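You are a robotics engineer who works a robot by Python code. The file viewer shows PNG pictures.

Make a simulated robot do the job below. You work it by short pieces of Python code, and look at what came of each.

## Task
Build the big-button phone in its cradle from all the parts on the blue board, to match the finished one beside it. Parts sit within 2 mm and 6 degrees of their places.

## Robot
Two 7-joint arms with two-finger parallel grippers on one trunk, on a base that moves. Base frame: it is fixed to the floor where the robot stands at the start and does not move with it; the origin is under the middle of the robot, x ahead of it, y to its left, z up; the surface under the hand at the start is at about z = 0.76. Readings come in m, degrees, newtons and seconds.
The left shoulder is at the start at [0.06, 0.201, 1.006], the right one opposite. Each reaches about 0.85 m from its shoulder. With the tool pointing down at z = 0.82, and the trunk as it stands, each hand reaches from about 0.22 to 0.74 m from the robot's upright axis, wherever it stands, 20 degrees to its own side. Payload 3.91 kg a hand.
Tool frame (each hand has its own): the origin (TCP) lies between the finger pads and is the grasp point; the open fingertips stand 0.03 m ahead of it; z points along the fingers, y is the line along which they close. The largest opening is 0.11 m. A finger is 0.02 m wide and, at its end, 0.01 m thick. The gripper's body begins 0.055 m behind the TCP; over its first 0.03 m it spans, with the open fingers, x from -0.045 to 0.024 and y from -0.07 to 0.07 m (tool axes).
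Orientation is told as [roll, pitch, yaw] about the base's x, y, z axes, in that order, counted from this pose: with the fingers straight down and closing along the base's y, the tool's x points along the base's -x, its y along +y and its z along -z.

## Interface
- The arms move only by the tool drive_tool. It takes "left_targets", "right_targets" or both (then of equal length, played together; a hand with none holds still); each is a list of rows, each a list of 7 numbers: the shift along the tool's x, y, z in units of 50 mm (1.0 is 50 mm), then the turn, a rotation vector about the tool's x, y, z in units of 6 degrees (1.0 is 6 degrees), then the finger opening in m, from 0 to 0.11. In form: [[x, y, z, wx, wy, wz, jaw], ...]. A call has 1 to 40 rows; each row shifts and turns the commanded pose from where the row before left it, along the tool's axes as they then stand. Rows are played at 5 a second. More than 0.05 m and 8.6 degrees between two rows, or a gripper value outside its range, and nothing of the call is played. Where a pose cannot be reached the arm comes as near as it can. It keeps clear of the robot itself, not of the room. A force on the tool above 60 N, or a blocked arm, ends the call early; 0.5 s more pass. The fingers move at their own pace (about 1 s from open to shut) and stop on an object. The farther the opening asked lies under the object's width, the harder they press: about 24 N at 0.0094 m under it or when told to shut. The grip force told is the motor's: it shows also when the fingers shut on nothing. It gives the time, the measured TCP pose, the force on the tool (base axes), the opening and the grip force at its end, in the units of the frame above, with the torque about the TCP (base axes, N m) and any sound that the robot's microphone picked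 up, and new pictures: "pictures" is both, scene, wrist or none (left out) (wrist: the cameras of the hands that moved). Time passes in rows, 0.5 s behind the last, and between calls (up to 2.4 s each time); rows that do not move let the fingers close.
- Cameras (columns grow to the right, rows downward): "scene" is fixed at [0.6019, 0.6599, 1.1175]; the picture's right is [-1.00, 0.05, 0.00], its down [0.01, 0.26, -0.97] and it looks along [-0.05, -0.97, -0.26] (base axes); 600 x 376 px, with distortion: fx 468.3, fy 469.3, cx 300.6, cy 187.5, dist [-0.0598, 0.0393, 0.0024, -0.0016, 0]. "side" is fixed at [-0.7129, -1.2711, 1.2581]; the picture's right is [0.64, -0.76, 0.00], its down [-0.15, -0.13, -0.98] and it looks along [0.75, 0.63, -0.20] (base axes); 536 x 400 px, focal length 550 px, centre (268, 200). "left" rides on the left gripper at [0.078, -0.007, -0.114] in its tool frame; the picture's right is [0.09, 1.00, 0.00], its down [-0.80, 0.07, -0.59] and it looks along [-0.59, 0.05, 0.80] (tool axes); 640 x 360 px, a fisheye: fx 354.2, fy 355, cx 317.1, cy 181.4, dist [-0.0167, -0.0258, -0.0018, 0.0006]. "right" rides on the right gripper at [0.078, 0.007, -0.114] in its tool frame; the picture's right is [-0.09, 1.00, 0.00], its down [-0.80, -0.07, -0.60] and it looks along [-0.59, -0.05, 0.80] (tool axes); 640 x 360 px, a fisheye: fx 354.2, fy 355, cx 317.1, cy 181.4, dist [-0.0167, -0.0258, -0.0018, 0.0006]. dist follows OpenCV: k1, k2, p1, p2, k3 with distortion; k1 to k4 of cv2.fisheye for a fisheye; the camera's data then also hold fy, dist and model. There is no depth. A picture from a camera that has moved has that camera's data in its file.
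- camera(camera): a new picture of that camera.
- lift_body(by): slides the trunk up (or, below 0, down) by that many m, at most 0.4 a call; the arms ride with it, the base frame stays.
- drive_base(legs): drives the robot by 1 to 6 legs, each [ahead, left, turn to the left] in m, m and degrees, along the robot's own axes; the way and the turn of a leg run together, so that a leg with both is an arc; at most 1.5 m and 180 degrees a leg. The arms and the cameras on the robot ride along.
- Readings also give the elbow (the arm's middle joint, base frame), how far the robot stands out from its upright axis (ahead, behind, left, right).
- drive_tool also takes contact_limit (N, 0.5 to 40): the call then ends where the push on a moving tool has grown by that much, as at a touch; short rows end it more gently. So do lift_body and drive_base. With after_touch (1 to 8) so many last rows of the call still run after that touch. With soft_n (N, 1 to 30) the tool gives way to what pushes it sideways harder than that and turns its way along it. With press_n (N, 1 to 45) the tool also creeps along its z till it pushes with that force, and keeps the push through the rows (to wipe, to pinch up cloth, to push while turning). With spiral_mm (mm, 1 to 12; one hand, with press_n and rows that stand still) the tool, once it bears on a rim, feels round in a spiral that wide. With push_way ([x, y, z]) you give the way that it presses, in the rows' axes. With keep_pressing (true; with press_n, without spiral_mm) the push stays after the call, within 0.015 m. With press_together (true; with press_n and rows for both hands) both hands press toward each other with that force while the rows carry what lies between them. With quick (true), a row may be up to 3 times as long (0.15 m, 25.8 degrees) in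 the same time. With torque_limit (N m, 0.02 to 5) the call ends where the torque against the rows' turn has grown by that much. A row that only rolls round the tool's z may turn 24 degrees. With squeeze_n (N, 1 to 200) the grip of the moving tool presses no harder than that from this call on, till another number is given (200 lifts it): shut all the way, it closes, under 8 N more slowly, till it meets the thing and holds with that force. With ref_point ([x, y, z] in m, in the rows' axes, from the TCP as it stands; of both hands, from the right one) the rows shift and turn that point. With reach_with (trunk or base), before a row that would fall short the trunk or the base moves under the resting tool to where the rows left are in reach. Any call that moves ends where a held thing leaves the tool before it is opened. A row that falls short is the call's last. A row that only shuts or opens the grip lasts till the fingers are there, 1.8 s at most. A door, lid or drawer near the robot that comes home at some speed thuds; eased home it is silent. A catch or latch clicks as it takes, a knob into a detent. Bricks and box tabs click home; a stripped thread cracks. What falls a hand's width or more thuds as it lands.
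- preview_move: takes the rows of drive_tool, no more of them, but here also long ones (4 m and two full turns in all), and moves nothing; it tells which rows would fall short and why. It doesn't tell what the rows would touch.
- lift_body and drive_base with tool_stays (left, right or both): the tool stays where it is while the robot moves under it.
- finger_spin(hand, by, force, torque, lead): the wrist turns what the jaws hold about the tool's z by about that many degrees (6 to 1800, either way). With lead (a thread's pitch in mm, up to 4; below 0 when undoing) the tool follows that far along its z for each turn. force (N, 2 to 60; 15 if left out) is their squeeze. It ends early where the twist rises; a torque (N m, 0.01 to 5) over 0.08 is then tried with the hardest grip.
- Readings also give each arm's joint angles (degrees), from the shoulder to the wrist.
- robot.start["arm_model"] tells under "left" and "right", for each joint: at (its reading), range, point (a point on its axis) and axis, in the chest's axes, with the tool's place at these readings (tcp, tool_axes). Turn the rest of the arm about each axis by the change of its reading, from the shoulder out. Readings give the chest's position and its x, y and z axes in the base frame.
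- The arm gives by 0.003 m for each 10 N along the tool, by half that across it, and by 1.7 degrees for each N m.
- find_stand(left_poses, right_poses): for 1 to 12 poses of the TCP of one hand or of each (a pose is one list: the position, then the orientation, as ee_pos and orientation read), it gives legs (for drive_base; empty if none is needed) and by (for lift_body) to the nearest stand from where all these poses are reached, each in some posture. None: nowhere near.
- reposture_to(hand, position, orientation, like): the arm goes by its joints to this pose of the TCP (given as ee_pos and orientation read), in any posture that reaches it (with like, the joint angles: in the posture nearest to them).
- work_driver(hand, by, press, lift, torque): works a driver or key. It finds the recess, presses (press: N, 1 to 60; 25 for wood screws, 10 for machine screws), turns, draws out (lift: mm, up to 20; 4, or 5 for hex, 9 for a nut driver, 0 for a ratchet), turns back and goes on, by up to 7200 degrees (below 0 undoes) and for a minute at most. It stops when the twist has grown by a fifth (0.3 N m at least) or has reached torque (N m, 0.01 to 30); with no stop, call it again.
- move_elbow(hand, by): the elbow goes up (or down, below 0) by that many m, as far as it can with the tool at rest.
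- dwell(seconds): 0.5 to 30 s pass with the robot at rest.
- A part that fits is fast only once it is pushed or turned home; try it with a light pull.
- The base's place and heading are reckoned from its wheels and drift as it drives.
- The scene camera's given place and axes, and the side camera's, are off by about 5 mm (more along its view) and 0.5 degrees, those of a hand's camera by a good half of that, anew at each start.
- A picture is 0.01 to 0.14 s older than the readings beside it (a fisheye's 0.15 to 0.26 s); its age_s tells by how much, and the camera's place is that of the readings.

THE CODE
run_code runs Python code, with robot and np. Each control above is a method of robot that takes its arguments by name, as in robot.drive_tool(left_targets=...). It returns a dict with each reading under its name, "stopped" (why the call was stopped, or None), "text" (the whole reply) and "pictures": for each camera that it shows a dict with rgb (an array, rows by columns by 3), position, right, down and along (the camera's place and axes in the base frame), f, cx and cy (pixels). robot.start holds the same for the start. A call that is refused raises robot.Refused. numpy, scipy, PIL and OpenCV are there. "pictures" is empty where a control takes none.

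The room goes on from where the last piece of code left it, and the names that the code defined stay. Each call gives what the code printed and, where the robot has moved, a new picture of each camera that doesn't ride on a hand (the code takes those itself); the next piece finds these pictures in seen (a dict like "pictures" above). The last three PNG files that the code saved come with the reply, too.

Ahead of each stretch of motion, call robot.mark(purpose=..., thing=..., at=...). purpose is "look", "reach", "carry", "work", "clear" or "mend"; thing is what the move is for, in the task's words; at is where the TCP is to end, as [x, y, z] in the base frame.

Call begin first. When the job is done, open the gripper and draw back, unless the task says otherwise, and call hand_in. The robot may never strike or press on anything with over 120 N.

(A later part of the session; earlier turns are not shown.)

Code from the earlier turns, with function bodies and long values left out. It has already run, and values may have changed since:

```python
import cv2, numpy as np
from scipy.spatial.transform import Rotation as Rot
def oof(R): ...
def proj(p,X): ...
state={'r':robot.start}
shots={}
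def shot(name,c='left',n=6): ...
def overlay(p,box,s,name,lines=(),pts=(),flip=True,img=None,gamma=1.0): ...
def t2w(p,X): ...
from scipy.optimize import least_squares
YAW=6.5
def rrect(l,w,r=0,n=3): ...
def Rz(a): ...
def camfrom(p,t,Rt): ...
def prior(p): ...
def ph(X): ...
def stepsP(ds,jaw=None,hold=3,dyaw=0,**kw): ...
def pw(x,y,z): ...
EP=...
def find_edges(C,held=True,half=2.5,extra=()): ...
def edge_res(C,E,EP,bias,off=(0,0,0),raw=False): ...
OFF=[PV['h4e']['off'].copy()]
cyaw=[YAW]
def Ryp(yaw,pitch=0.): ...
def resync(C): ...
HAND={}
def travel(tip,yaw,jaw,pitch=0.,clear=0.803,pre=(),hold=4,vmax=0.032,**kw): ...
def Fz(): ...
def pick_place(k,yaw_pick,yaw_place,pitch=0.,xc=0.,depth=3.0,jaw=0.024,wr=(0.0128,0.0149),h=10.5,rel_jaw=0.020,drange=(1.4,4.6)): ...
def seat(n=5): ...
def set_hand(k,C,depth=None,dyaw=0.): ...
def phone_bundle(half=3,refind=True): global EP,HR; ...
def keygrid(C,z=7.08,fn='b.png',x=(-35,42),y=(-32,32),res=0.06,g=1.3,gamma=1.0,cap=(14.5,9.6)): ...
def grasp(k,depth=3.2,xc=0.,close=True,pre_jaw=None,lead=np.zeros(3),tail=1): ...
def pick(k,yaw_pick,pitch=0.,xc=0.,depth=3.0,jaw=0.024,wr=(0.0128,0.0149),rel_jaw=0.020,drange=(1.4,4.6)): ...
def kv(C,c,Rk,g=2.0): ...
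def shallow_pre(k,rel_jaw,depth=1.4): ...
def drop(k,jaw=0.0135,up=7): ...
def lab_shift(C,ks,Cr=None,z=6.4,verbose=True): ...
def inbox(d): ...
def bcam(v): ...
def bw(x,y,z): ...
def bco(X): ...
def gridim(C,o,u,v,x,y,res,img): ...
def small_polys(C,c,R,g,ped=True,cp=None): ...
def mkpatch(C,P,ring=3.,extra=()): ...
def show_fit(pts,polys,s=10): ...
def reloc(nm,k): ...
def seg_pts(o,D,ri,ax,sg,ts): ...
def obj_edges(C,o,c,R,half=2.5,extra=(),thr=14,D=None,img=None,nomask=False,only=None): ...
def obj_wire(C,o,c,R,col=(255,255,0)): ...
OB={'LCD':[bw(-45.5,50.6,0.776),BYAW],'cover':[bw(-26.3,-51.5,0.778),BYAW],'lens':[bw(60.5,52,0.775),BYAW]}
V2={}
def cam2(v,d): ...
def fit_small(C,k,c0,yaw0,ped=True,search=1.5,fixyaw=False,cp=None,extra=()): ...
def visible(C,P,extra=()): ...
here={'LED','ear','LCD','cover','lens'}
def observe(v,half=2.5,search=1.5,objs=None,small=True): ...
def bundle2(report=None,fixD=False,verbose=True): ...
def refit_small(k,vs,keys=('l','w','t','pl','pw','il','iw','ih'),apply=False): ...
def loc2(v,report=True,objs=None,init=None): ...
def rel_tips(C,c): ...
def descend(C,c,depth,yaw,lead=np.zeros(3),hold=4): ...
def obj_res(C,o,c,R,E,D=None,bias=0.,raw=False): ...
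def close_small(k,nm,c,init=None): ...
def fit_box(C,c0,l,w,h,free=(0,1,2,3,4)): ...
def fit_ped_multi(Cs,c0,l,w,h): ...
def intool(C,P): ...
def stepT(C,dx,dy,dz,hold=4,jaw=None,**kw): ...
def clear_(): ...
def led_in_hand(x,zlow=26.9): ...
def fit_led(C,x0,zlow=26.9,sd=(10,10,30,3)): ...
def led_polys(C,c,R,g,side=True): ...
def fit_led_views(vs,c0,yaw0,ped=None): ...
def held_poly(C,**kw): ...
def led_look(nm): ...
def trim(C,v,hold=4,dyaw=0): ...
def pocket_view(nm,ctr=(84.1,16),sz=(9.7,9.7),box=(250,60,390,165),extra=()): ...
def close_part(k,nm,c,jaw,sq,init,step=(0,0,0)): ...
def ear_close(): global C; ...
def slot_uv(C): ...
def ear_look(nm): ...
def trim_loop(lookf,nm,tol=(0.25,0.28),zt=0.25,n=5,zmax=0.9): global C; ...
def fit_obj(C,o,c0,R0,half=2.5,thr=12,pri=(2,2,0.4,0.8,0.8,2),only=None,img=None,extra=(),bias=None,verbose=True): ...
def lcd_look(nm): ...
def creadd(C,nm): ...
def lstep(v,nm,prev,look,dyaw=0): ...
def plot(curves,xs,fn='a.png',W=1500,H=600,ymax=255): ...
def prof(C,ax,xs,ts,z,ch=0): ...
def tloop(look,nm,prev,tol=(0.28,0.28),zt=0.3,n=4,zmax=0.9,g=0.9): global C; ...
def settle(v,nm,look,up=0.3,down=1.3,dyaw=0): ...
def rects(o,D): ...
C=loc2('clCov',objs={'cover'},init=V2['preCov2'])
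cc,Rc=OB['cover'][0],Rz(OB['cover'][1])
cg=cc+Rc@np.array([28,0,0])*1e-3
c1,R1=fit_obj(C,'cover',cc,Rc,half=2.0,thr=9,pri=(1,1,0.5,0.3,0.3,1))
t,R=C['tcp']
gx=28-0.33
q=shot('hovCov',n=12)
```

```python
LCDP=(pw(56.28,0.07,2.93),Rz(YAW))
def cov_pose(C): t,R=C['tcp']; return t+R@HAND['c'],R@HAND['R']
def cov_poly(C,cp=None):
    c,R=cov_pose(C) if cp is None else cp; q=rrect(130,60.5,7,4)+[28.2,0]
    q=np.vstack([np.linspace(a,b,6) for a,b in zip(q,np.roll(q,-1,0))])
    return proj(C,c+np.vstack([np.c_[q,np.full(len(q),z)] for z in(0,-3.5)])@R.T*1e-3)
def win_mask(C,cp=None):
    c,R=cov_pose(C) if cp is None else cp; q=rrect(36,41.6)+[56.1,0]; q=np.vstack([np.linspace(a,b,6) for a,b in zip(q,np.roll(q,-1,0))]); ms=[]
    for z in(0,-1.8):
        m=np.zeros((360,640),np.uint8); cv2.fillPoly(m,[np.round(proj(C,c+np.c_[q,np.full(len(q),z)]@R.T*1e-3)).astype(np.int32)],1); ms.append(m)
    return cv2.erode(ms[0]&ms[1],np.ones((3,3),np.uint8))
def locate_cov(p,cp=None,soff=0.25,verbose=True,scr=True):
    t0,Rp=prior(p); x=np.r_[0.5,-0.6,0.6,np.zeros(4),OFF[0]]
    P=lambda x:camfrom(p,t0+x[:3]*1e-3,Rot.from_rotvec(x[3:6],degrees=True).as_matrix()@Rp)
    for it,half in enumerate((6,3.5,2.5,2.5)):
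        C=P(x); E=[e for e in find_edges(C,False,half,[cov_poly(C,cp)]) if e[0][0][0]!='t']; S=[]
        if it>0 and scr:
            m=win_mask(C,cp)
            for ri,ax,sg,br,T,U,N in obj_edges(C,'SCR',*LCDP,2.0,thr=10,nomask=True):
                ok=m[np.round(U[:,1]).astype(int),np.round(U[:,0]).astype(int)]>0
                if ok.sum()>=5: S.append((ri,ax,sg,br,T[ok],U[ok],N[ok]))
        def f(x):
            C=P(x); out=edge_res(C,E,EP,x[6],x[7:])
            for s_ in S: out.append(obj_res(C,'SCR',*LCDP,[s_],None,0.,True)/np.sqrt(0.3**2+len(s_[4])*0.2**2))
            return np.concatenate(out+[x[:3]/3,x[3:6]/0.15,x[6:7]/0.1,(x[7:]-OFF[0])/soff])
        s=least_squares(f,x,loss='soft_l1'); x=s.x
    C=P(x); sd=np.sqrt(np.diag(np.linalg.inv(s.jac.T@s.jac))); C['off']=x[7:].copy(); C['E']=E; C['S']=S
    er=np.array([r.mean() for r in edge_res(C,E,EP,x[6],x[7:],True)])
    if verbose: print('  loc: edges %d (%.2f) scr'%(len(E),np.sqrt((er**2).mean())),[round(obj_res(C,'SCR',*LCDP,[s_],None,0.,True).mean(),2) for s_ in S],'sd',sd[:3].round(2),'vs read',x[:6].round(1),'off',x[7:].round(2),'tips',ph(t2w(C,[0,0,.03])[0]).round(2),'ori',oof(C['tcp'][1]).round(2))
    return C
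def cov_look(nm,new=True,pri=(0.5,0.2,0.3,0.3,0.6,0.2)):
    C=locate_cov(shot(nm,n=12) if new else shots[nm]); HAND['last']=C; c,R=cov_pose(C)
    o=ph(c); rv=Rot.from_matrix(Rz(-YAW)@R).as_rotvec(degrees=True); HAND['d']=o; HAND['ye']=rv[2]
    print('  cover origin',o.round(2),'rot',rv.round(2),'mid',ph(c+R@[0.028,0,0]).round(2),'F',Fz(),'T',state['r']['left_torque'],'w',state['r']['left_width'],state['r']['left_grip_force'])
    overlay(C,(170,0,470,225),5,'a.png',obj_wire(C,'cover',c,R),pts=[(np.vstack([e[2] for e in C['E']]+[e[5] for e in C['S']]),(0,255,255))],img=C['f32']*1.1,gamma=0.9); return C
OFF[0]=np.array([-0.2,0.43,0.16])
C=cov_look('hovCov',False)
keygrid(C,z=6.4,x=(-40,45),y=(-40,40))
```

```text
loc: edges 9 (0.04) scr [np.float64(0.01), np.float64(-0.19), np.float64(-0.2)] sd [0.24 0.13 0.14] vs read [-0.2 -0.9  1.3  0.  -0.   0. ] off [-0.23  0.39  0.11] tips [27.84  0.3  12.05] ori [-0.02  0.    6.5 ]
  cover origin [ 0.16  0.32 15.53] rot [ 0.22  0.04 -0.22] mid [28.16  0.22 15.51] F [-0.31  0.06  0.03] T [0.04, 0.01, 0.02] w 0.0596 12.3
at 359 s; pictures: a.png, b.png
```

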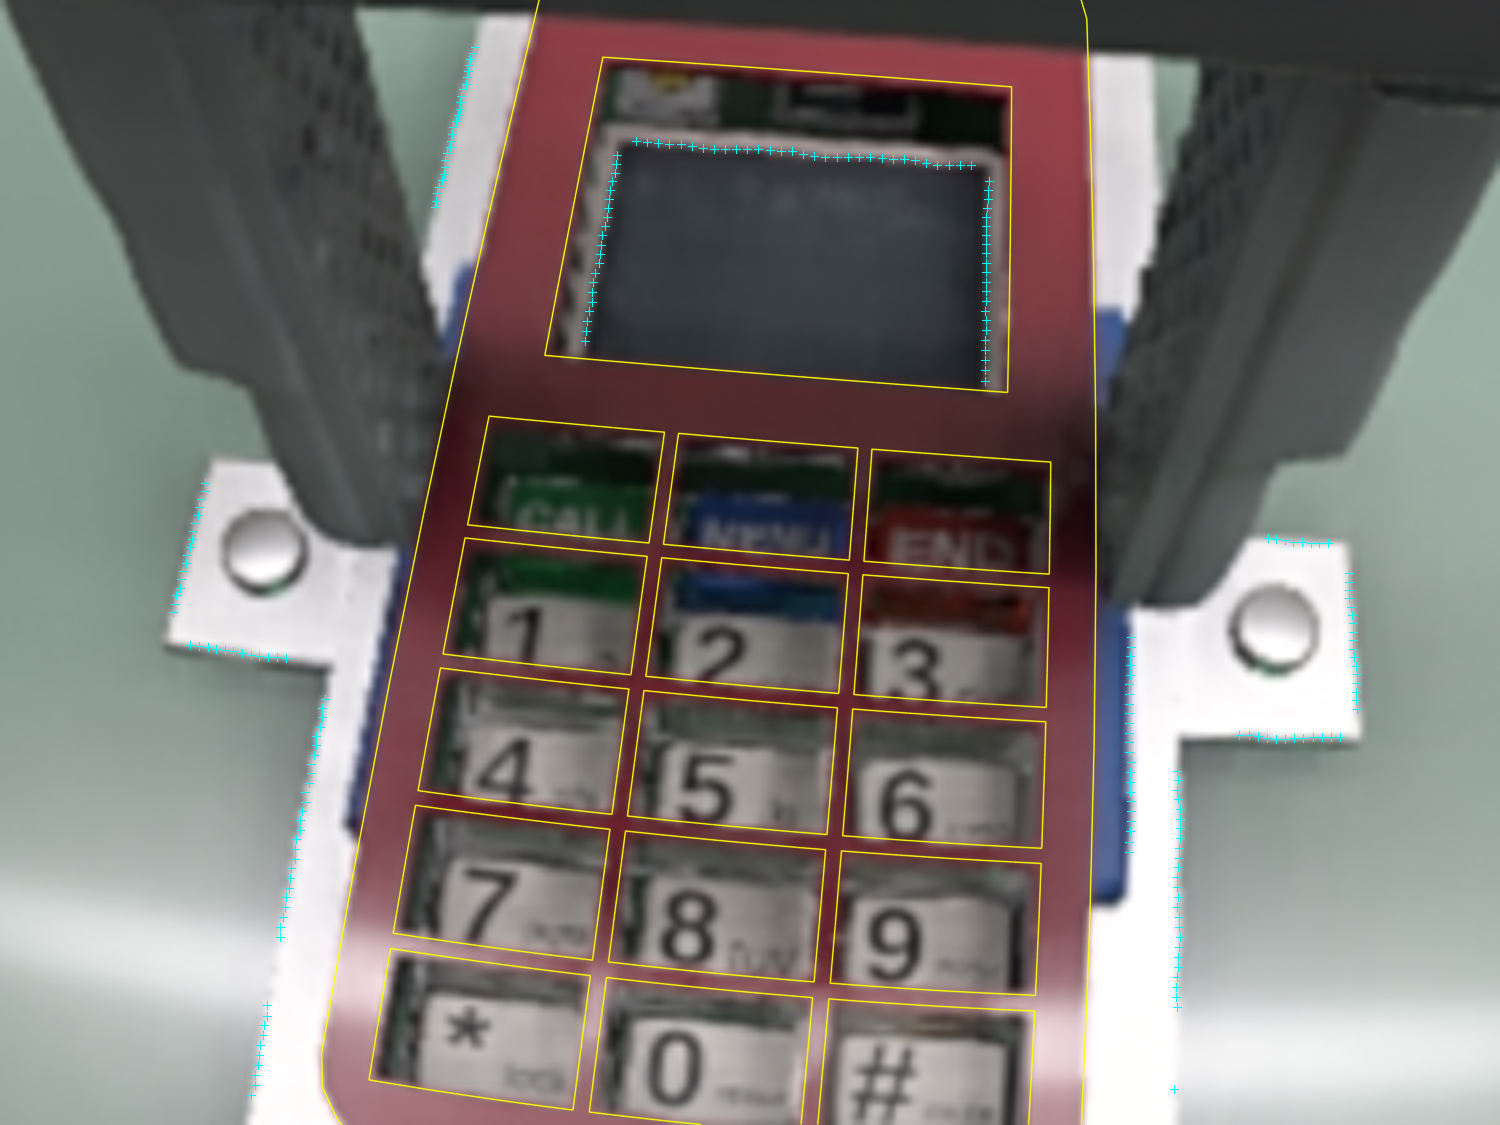

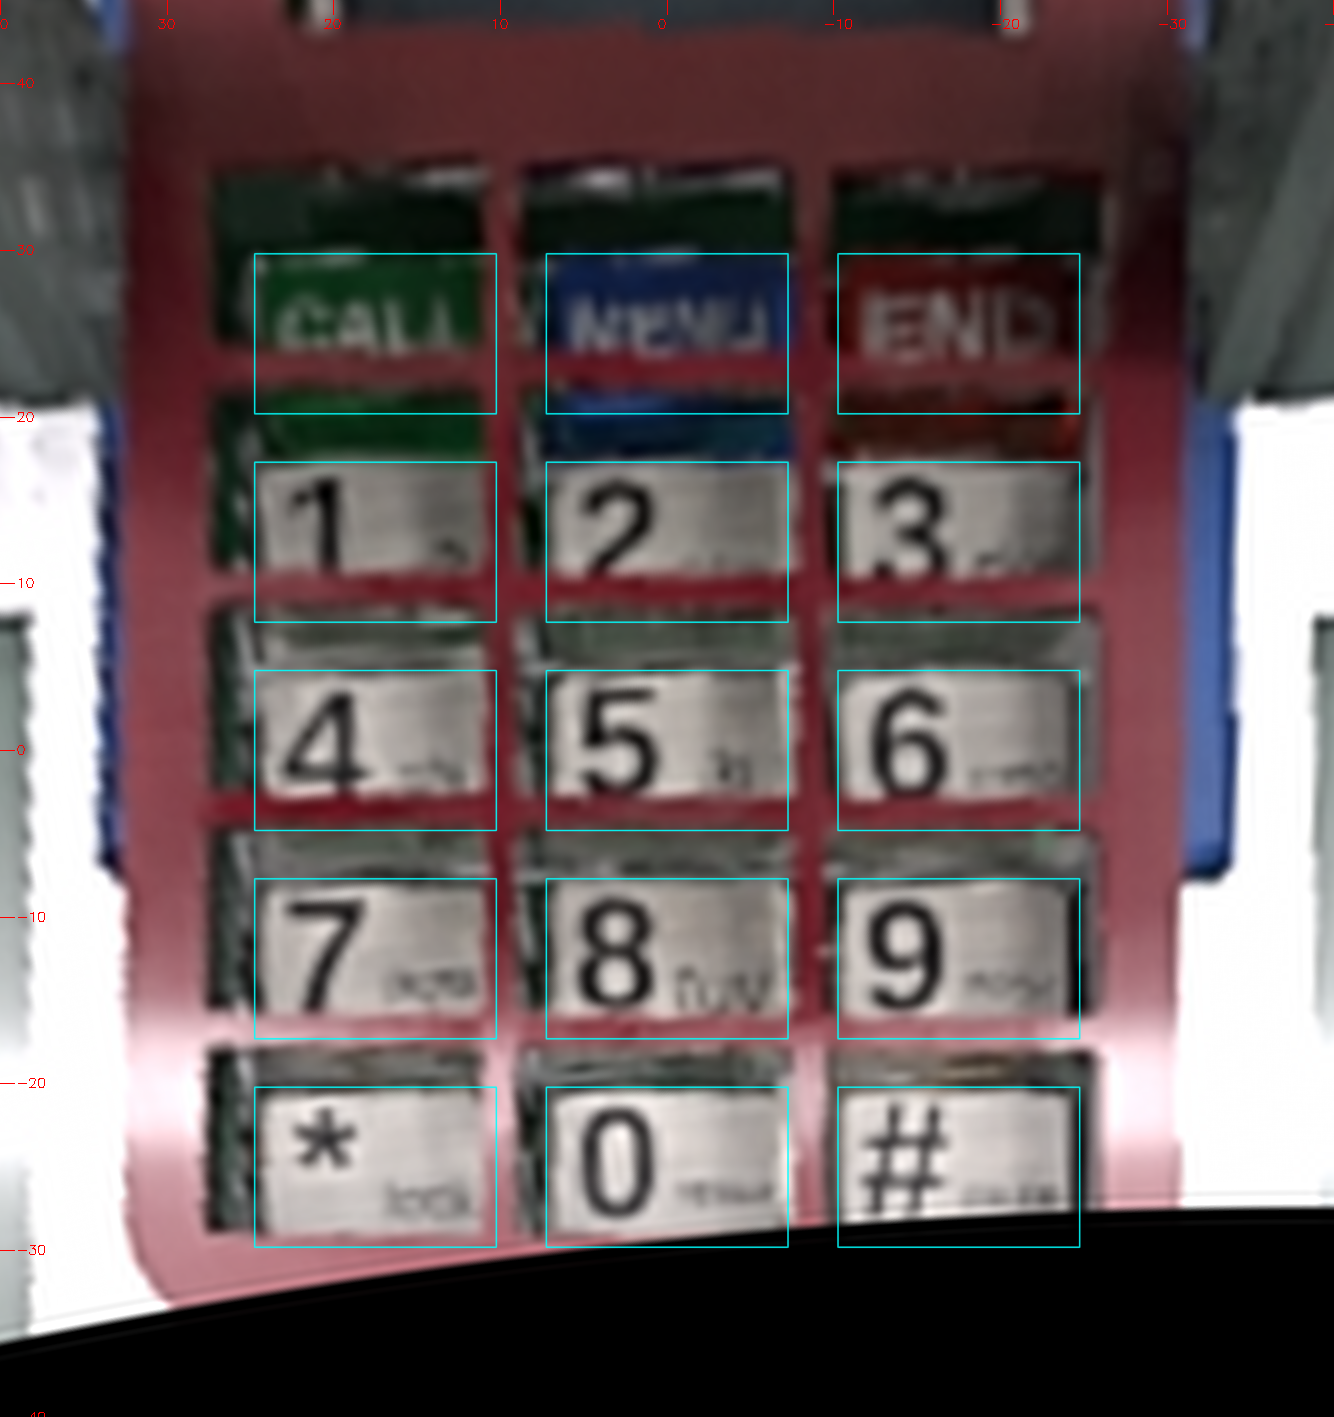

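```python
resync(C); cyaw[0]+=0.2
stepsP([(-0.12,-0.22,-4),(0,0,-2.2)],hold=4,quiet=True,dyaw=0.2)
C=cov_look('adjCov1'); keygrid(C,z=6.4,x=(-40,45),y=(-40,40))
```

```text
loc: edges 9 (0.03) scr [np.float64(0.1), np.float64(0.06), np.float64(-0.17), np.float64(-0.14)] sd [0.17 0.12 0.11] vs read [-0.3 -0.3 -0.   0.   0.   0. ] off [-0.25  0.46  0.14] tips [27.38 -0.71  5.79] ori [-0.01 -0.    6.53]
  cover origin [-0.3  -0.7   9.27] rot [ 0.23  0.04 -0.18] mid [27.7  -0.79  9.25] F [ 0.02  0.03 -0.15] T [-0.01, -0.02, 0.0] w 0.0596 12.5
at 360 s; pictures: scene, side, a.png, b.png
```

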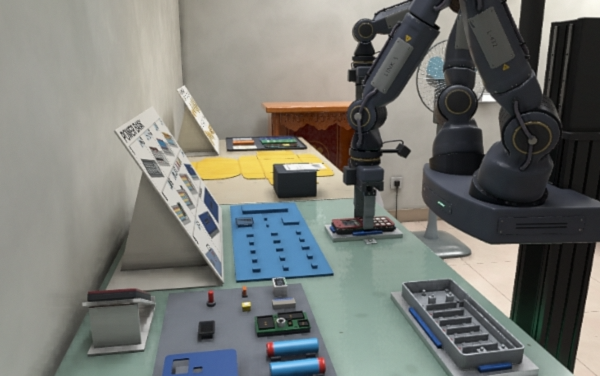

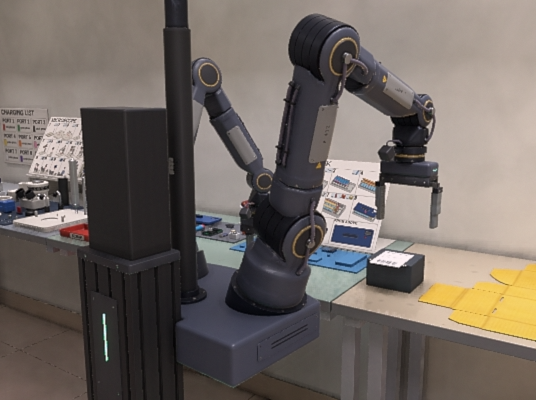

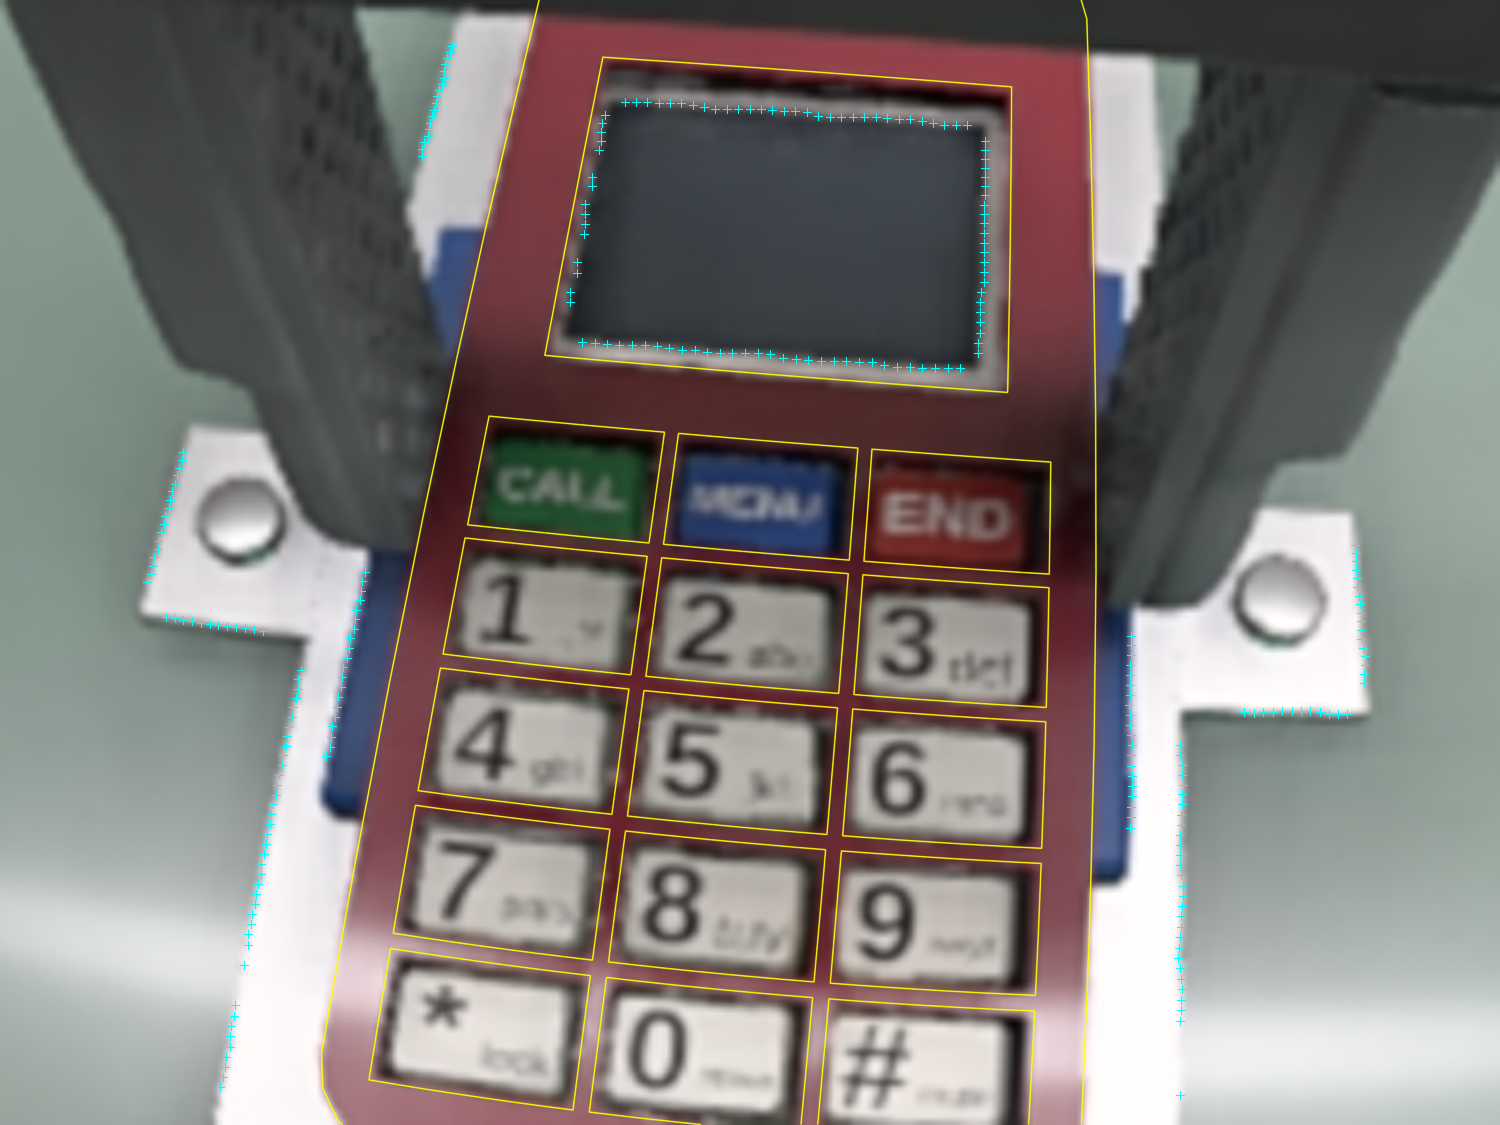

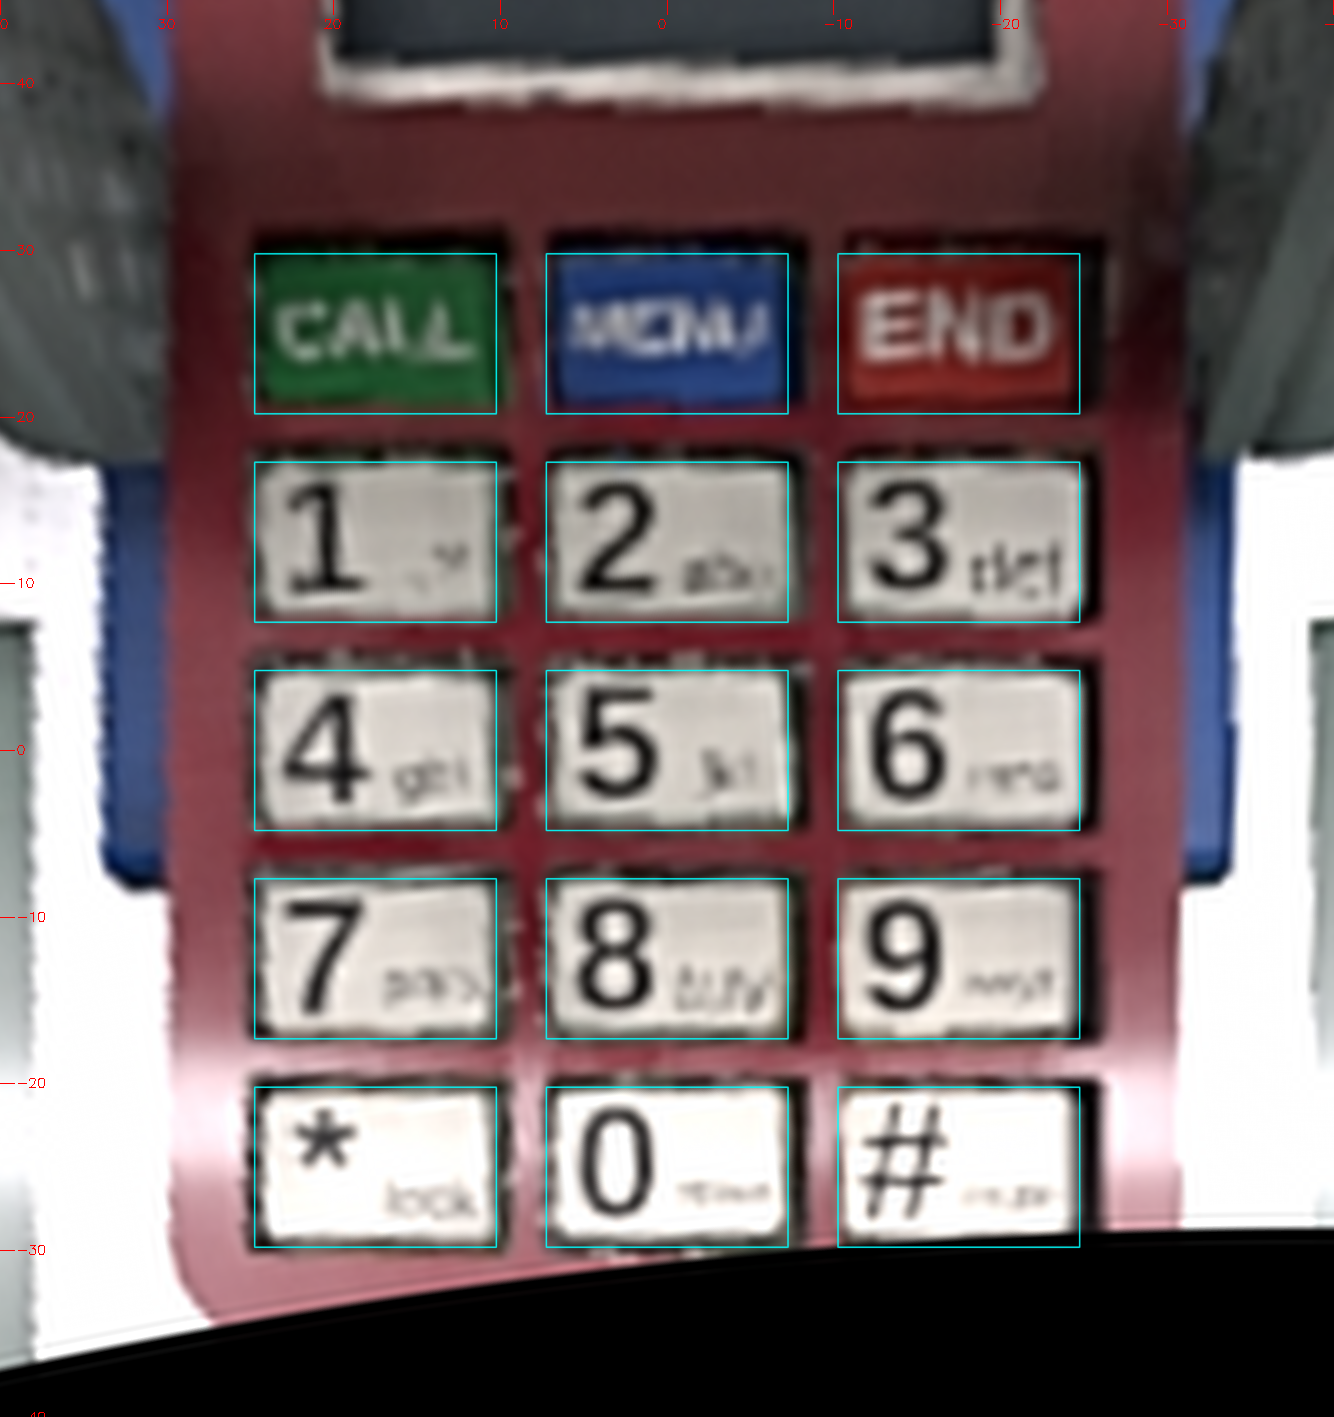

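```python
resync(C); cyaw[0]+=0.15
r=stepsP([(0.17,0.5,-0.3),(0,0,-0.6),(0,0,-0.9),(0,0,-0.9)],hold=4,dyaw=0.15,contact_limit=4)
C=cov_look('adjCov2'); keygrid(C,z=6.4,x=(-40,45),y=(-40,40))
```

```text
t 361.9 stop None pos [0.4139, -0.3023, 0.8108] ori [0.0, 0.0, 6.6] F [-1.5, -0.3, 1.7] w 0.0596 g 12.2 q [-19.2, 35.8, -11.5, 119.9, -26.2, 30.9, 39.7]
    ["left joints allow a turn about the tool's z of: [250.0, -210.0]"]
    err mm [ 1.8  1.3 -1.2] deg [ 0.    0.   -0.25]
  loc: edges 9 (0.03) scr [np.float64(0.09), np.float64(0.06), np.float64(-0.17), np.float64(-0.19)] sd [0.16 0.11 0.1 ] vs read [-0.4 -0.5  0.6 -0.   0.   0. ] off [-0.25  0.4   0.12] tips [28.66  0.48  3.36] ori [ 0.06 -0.02  6.54]
  cover origin [0.98 0.48 6.84] rot [ 0.3   0.03 -0.17] mid [28.98  0.39  6.83] F [-2.19  0.11  1.95] T [0.02, -0.01, 0.03] w 0.0596 12.2
at 362 s; pictures: scene, side, a.png, b.png
```

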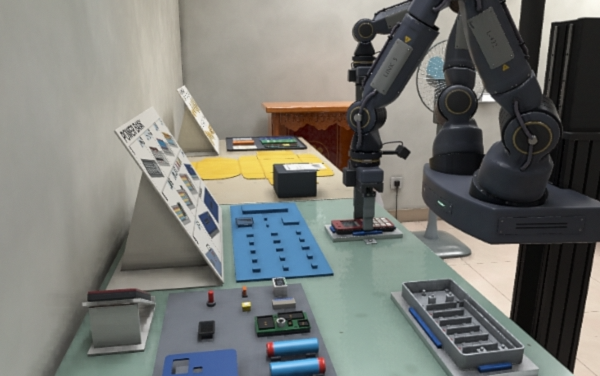

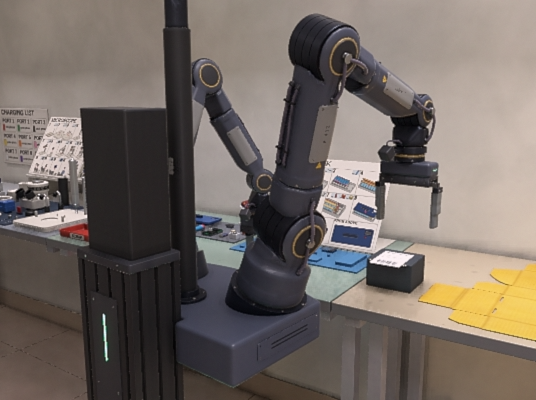

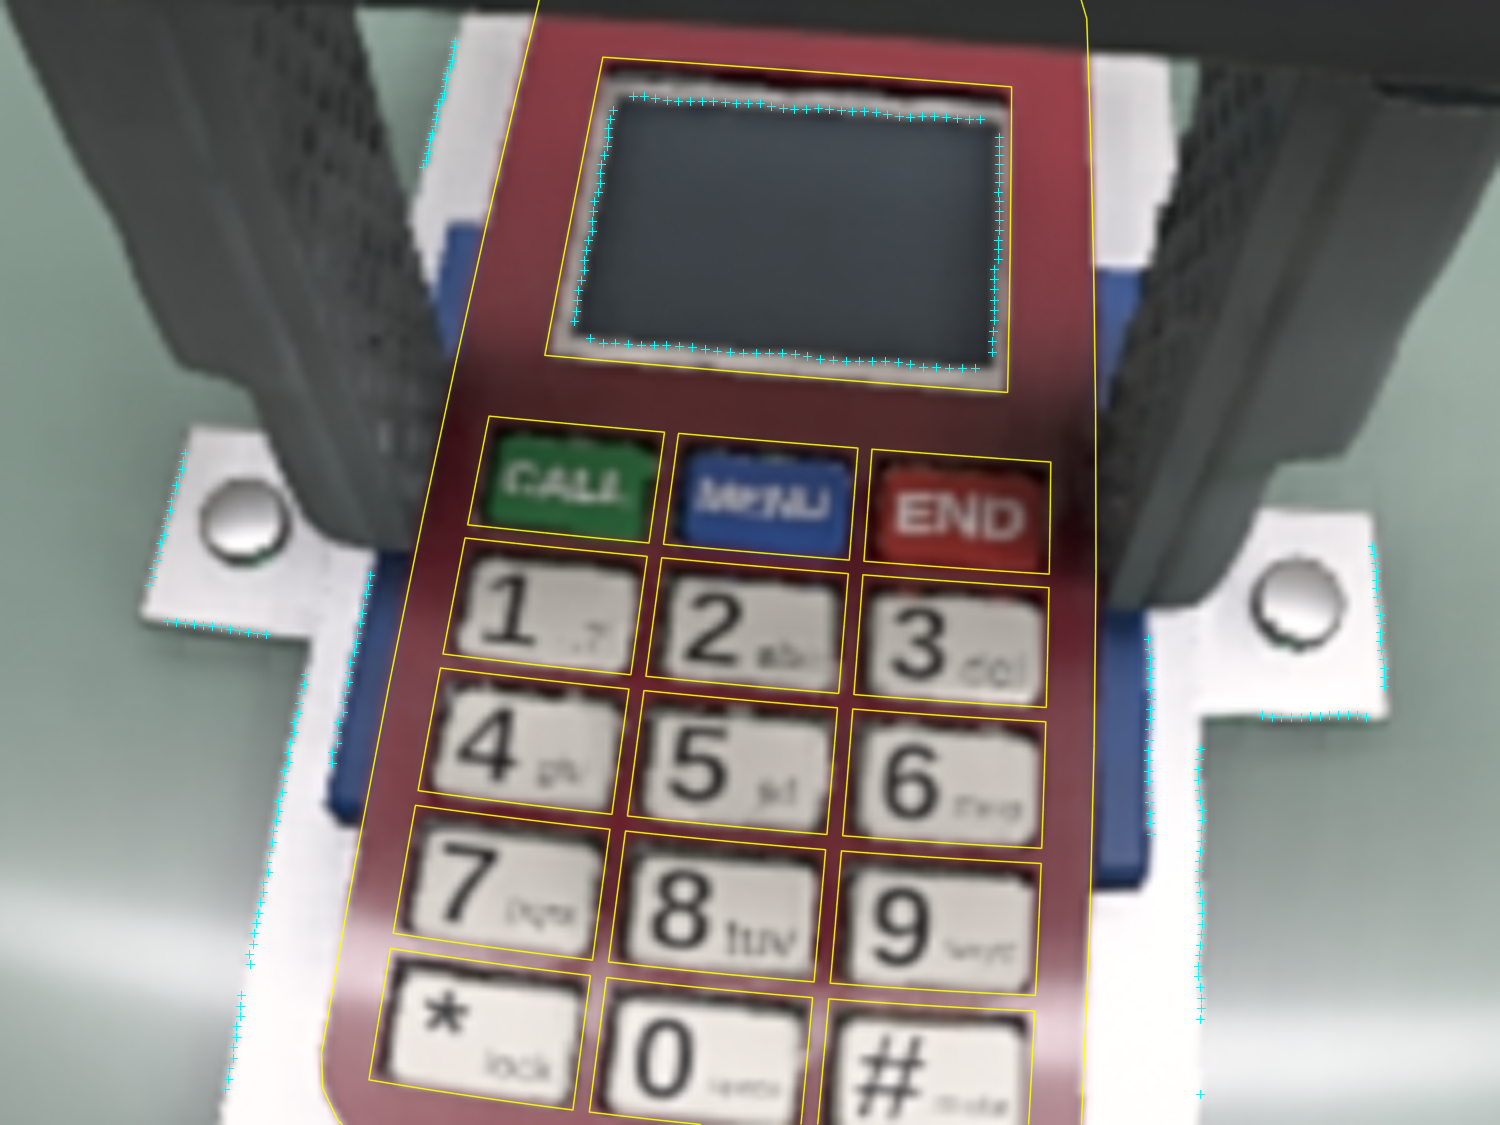

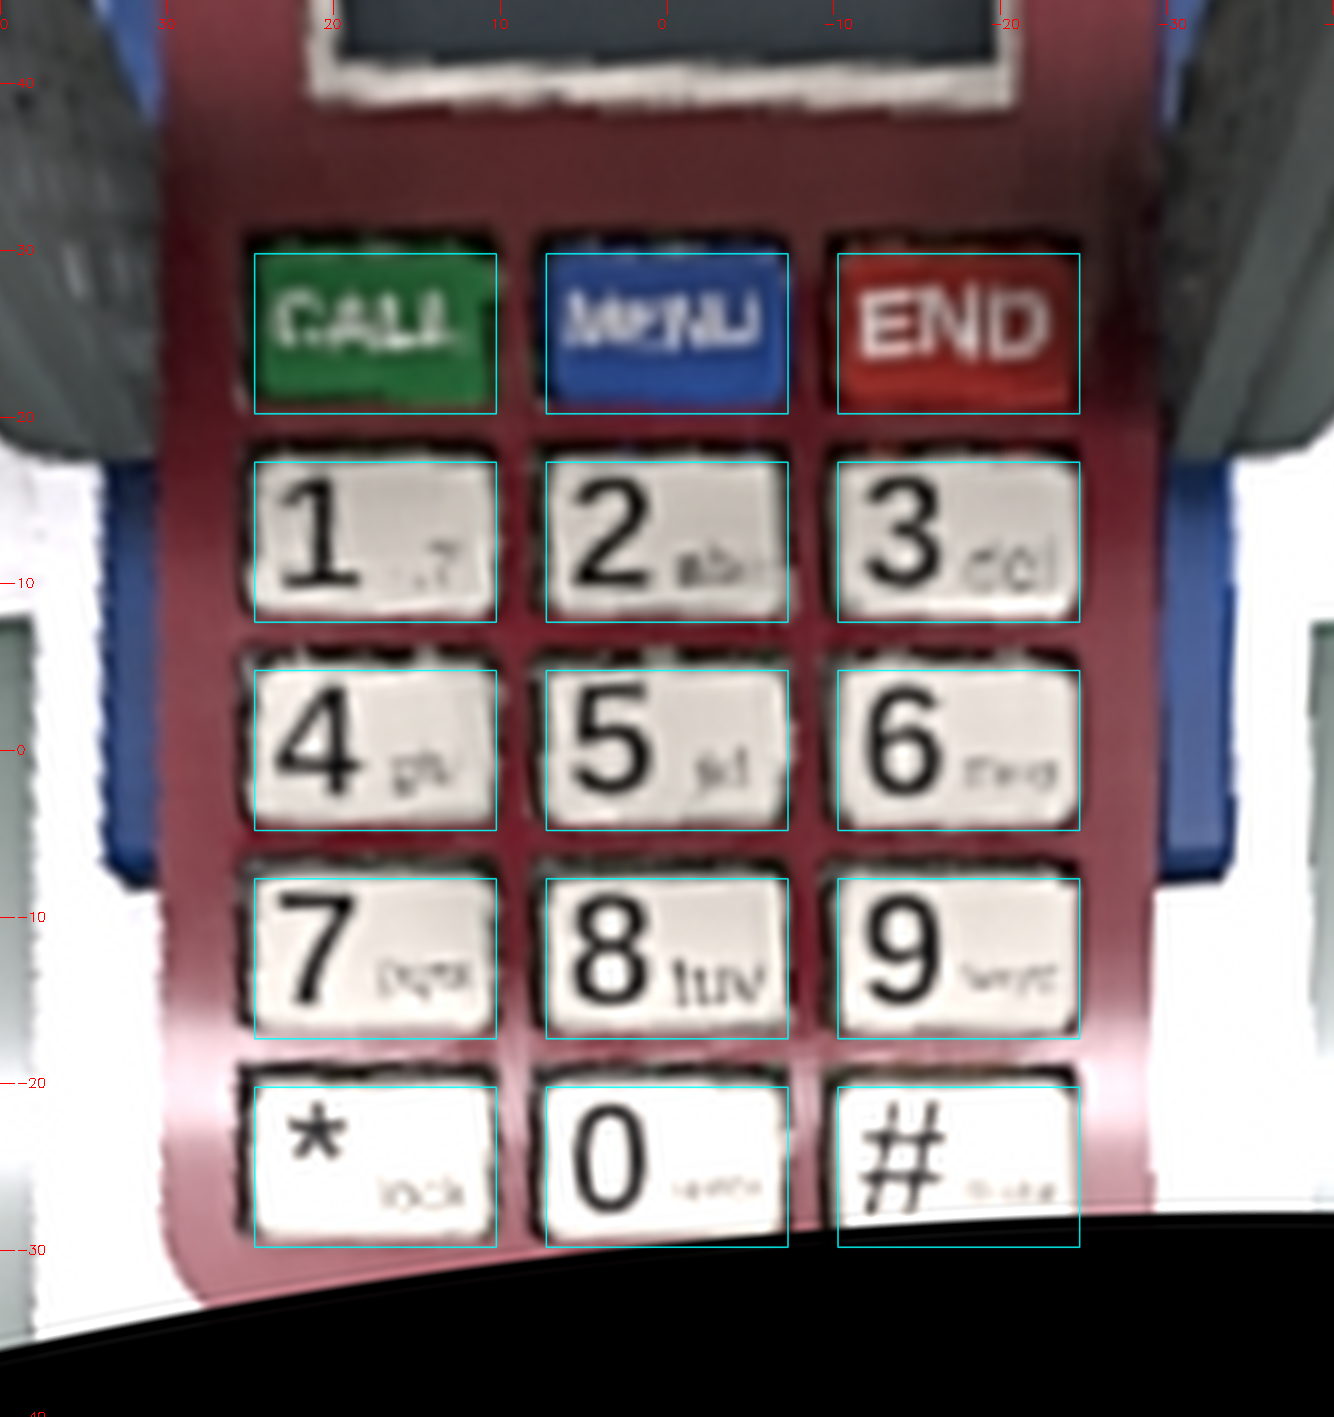

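```python
resync(C); cyaw[0]+=0.1
r=stepsP([(-1.05,-0.4,0.3),(0,0,-0.6),(0,0,-0.8),(0,0,-0.8)],hold=4,dyaw=0.1,contact_limit=8)
print([l for l in r['text'].split('\n') if 'sound' in l or 'click' in l or 'stop' in l])
C=cov_look('adjCov3'); keygrid(C,z=6.4,x=(-40,45),y=(-40,40))
```

```text
t 363.7 stop None pos [0.4116, -0.3028, 0.8105] ori [-0.3, 0.1, 6.5] F [0.2, -0.6, 4.8] w 0.0596 g 12.7 q [-18.8, 35.9, -11.3, 120.0, -26.0, 30.5, 39.4]
    ["left joints allow a turn about the tool's z of: [250.0, -210.0]", 'heard: snap']
    err mm [-0.5  0.5  0.1] deg [-0.31  0.06 -0.45]
[]
  loc: edges 9 (0.05) scr [np.float64(-0.04), np.float64(-0.05), np.float64(-0.35), np.float64(-0.33)] sd [0.17 0.11 0.11] vs read [ 0.6 -0.3  0.5  0.  -0.   0. ] off [-0.25  0.41  0.12] tips [27.8   0.07  2.26] ori [-0.3   0.06  6.5 ]
  cover origin [0.12 0.11 5.77] rot [-0.05  0.1  -0.22] mid [28.12  0.    5.72] F [-0.77 -0.01  4.64] T [-0.17, 0.05, 0.04] w 0.0596 12.7
at 364 s; pictures: scene, side, a.png, b.png
```

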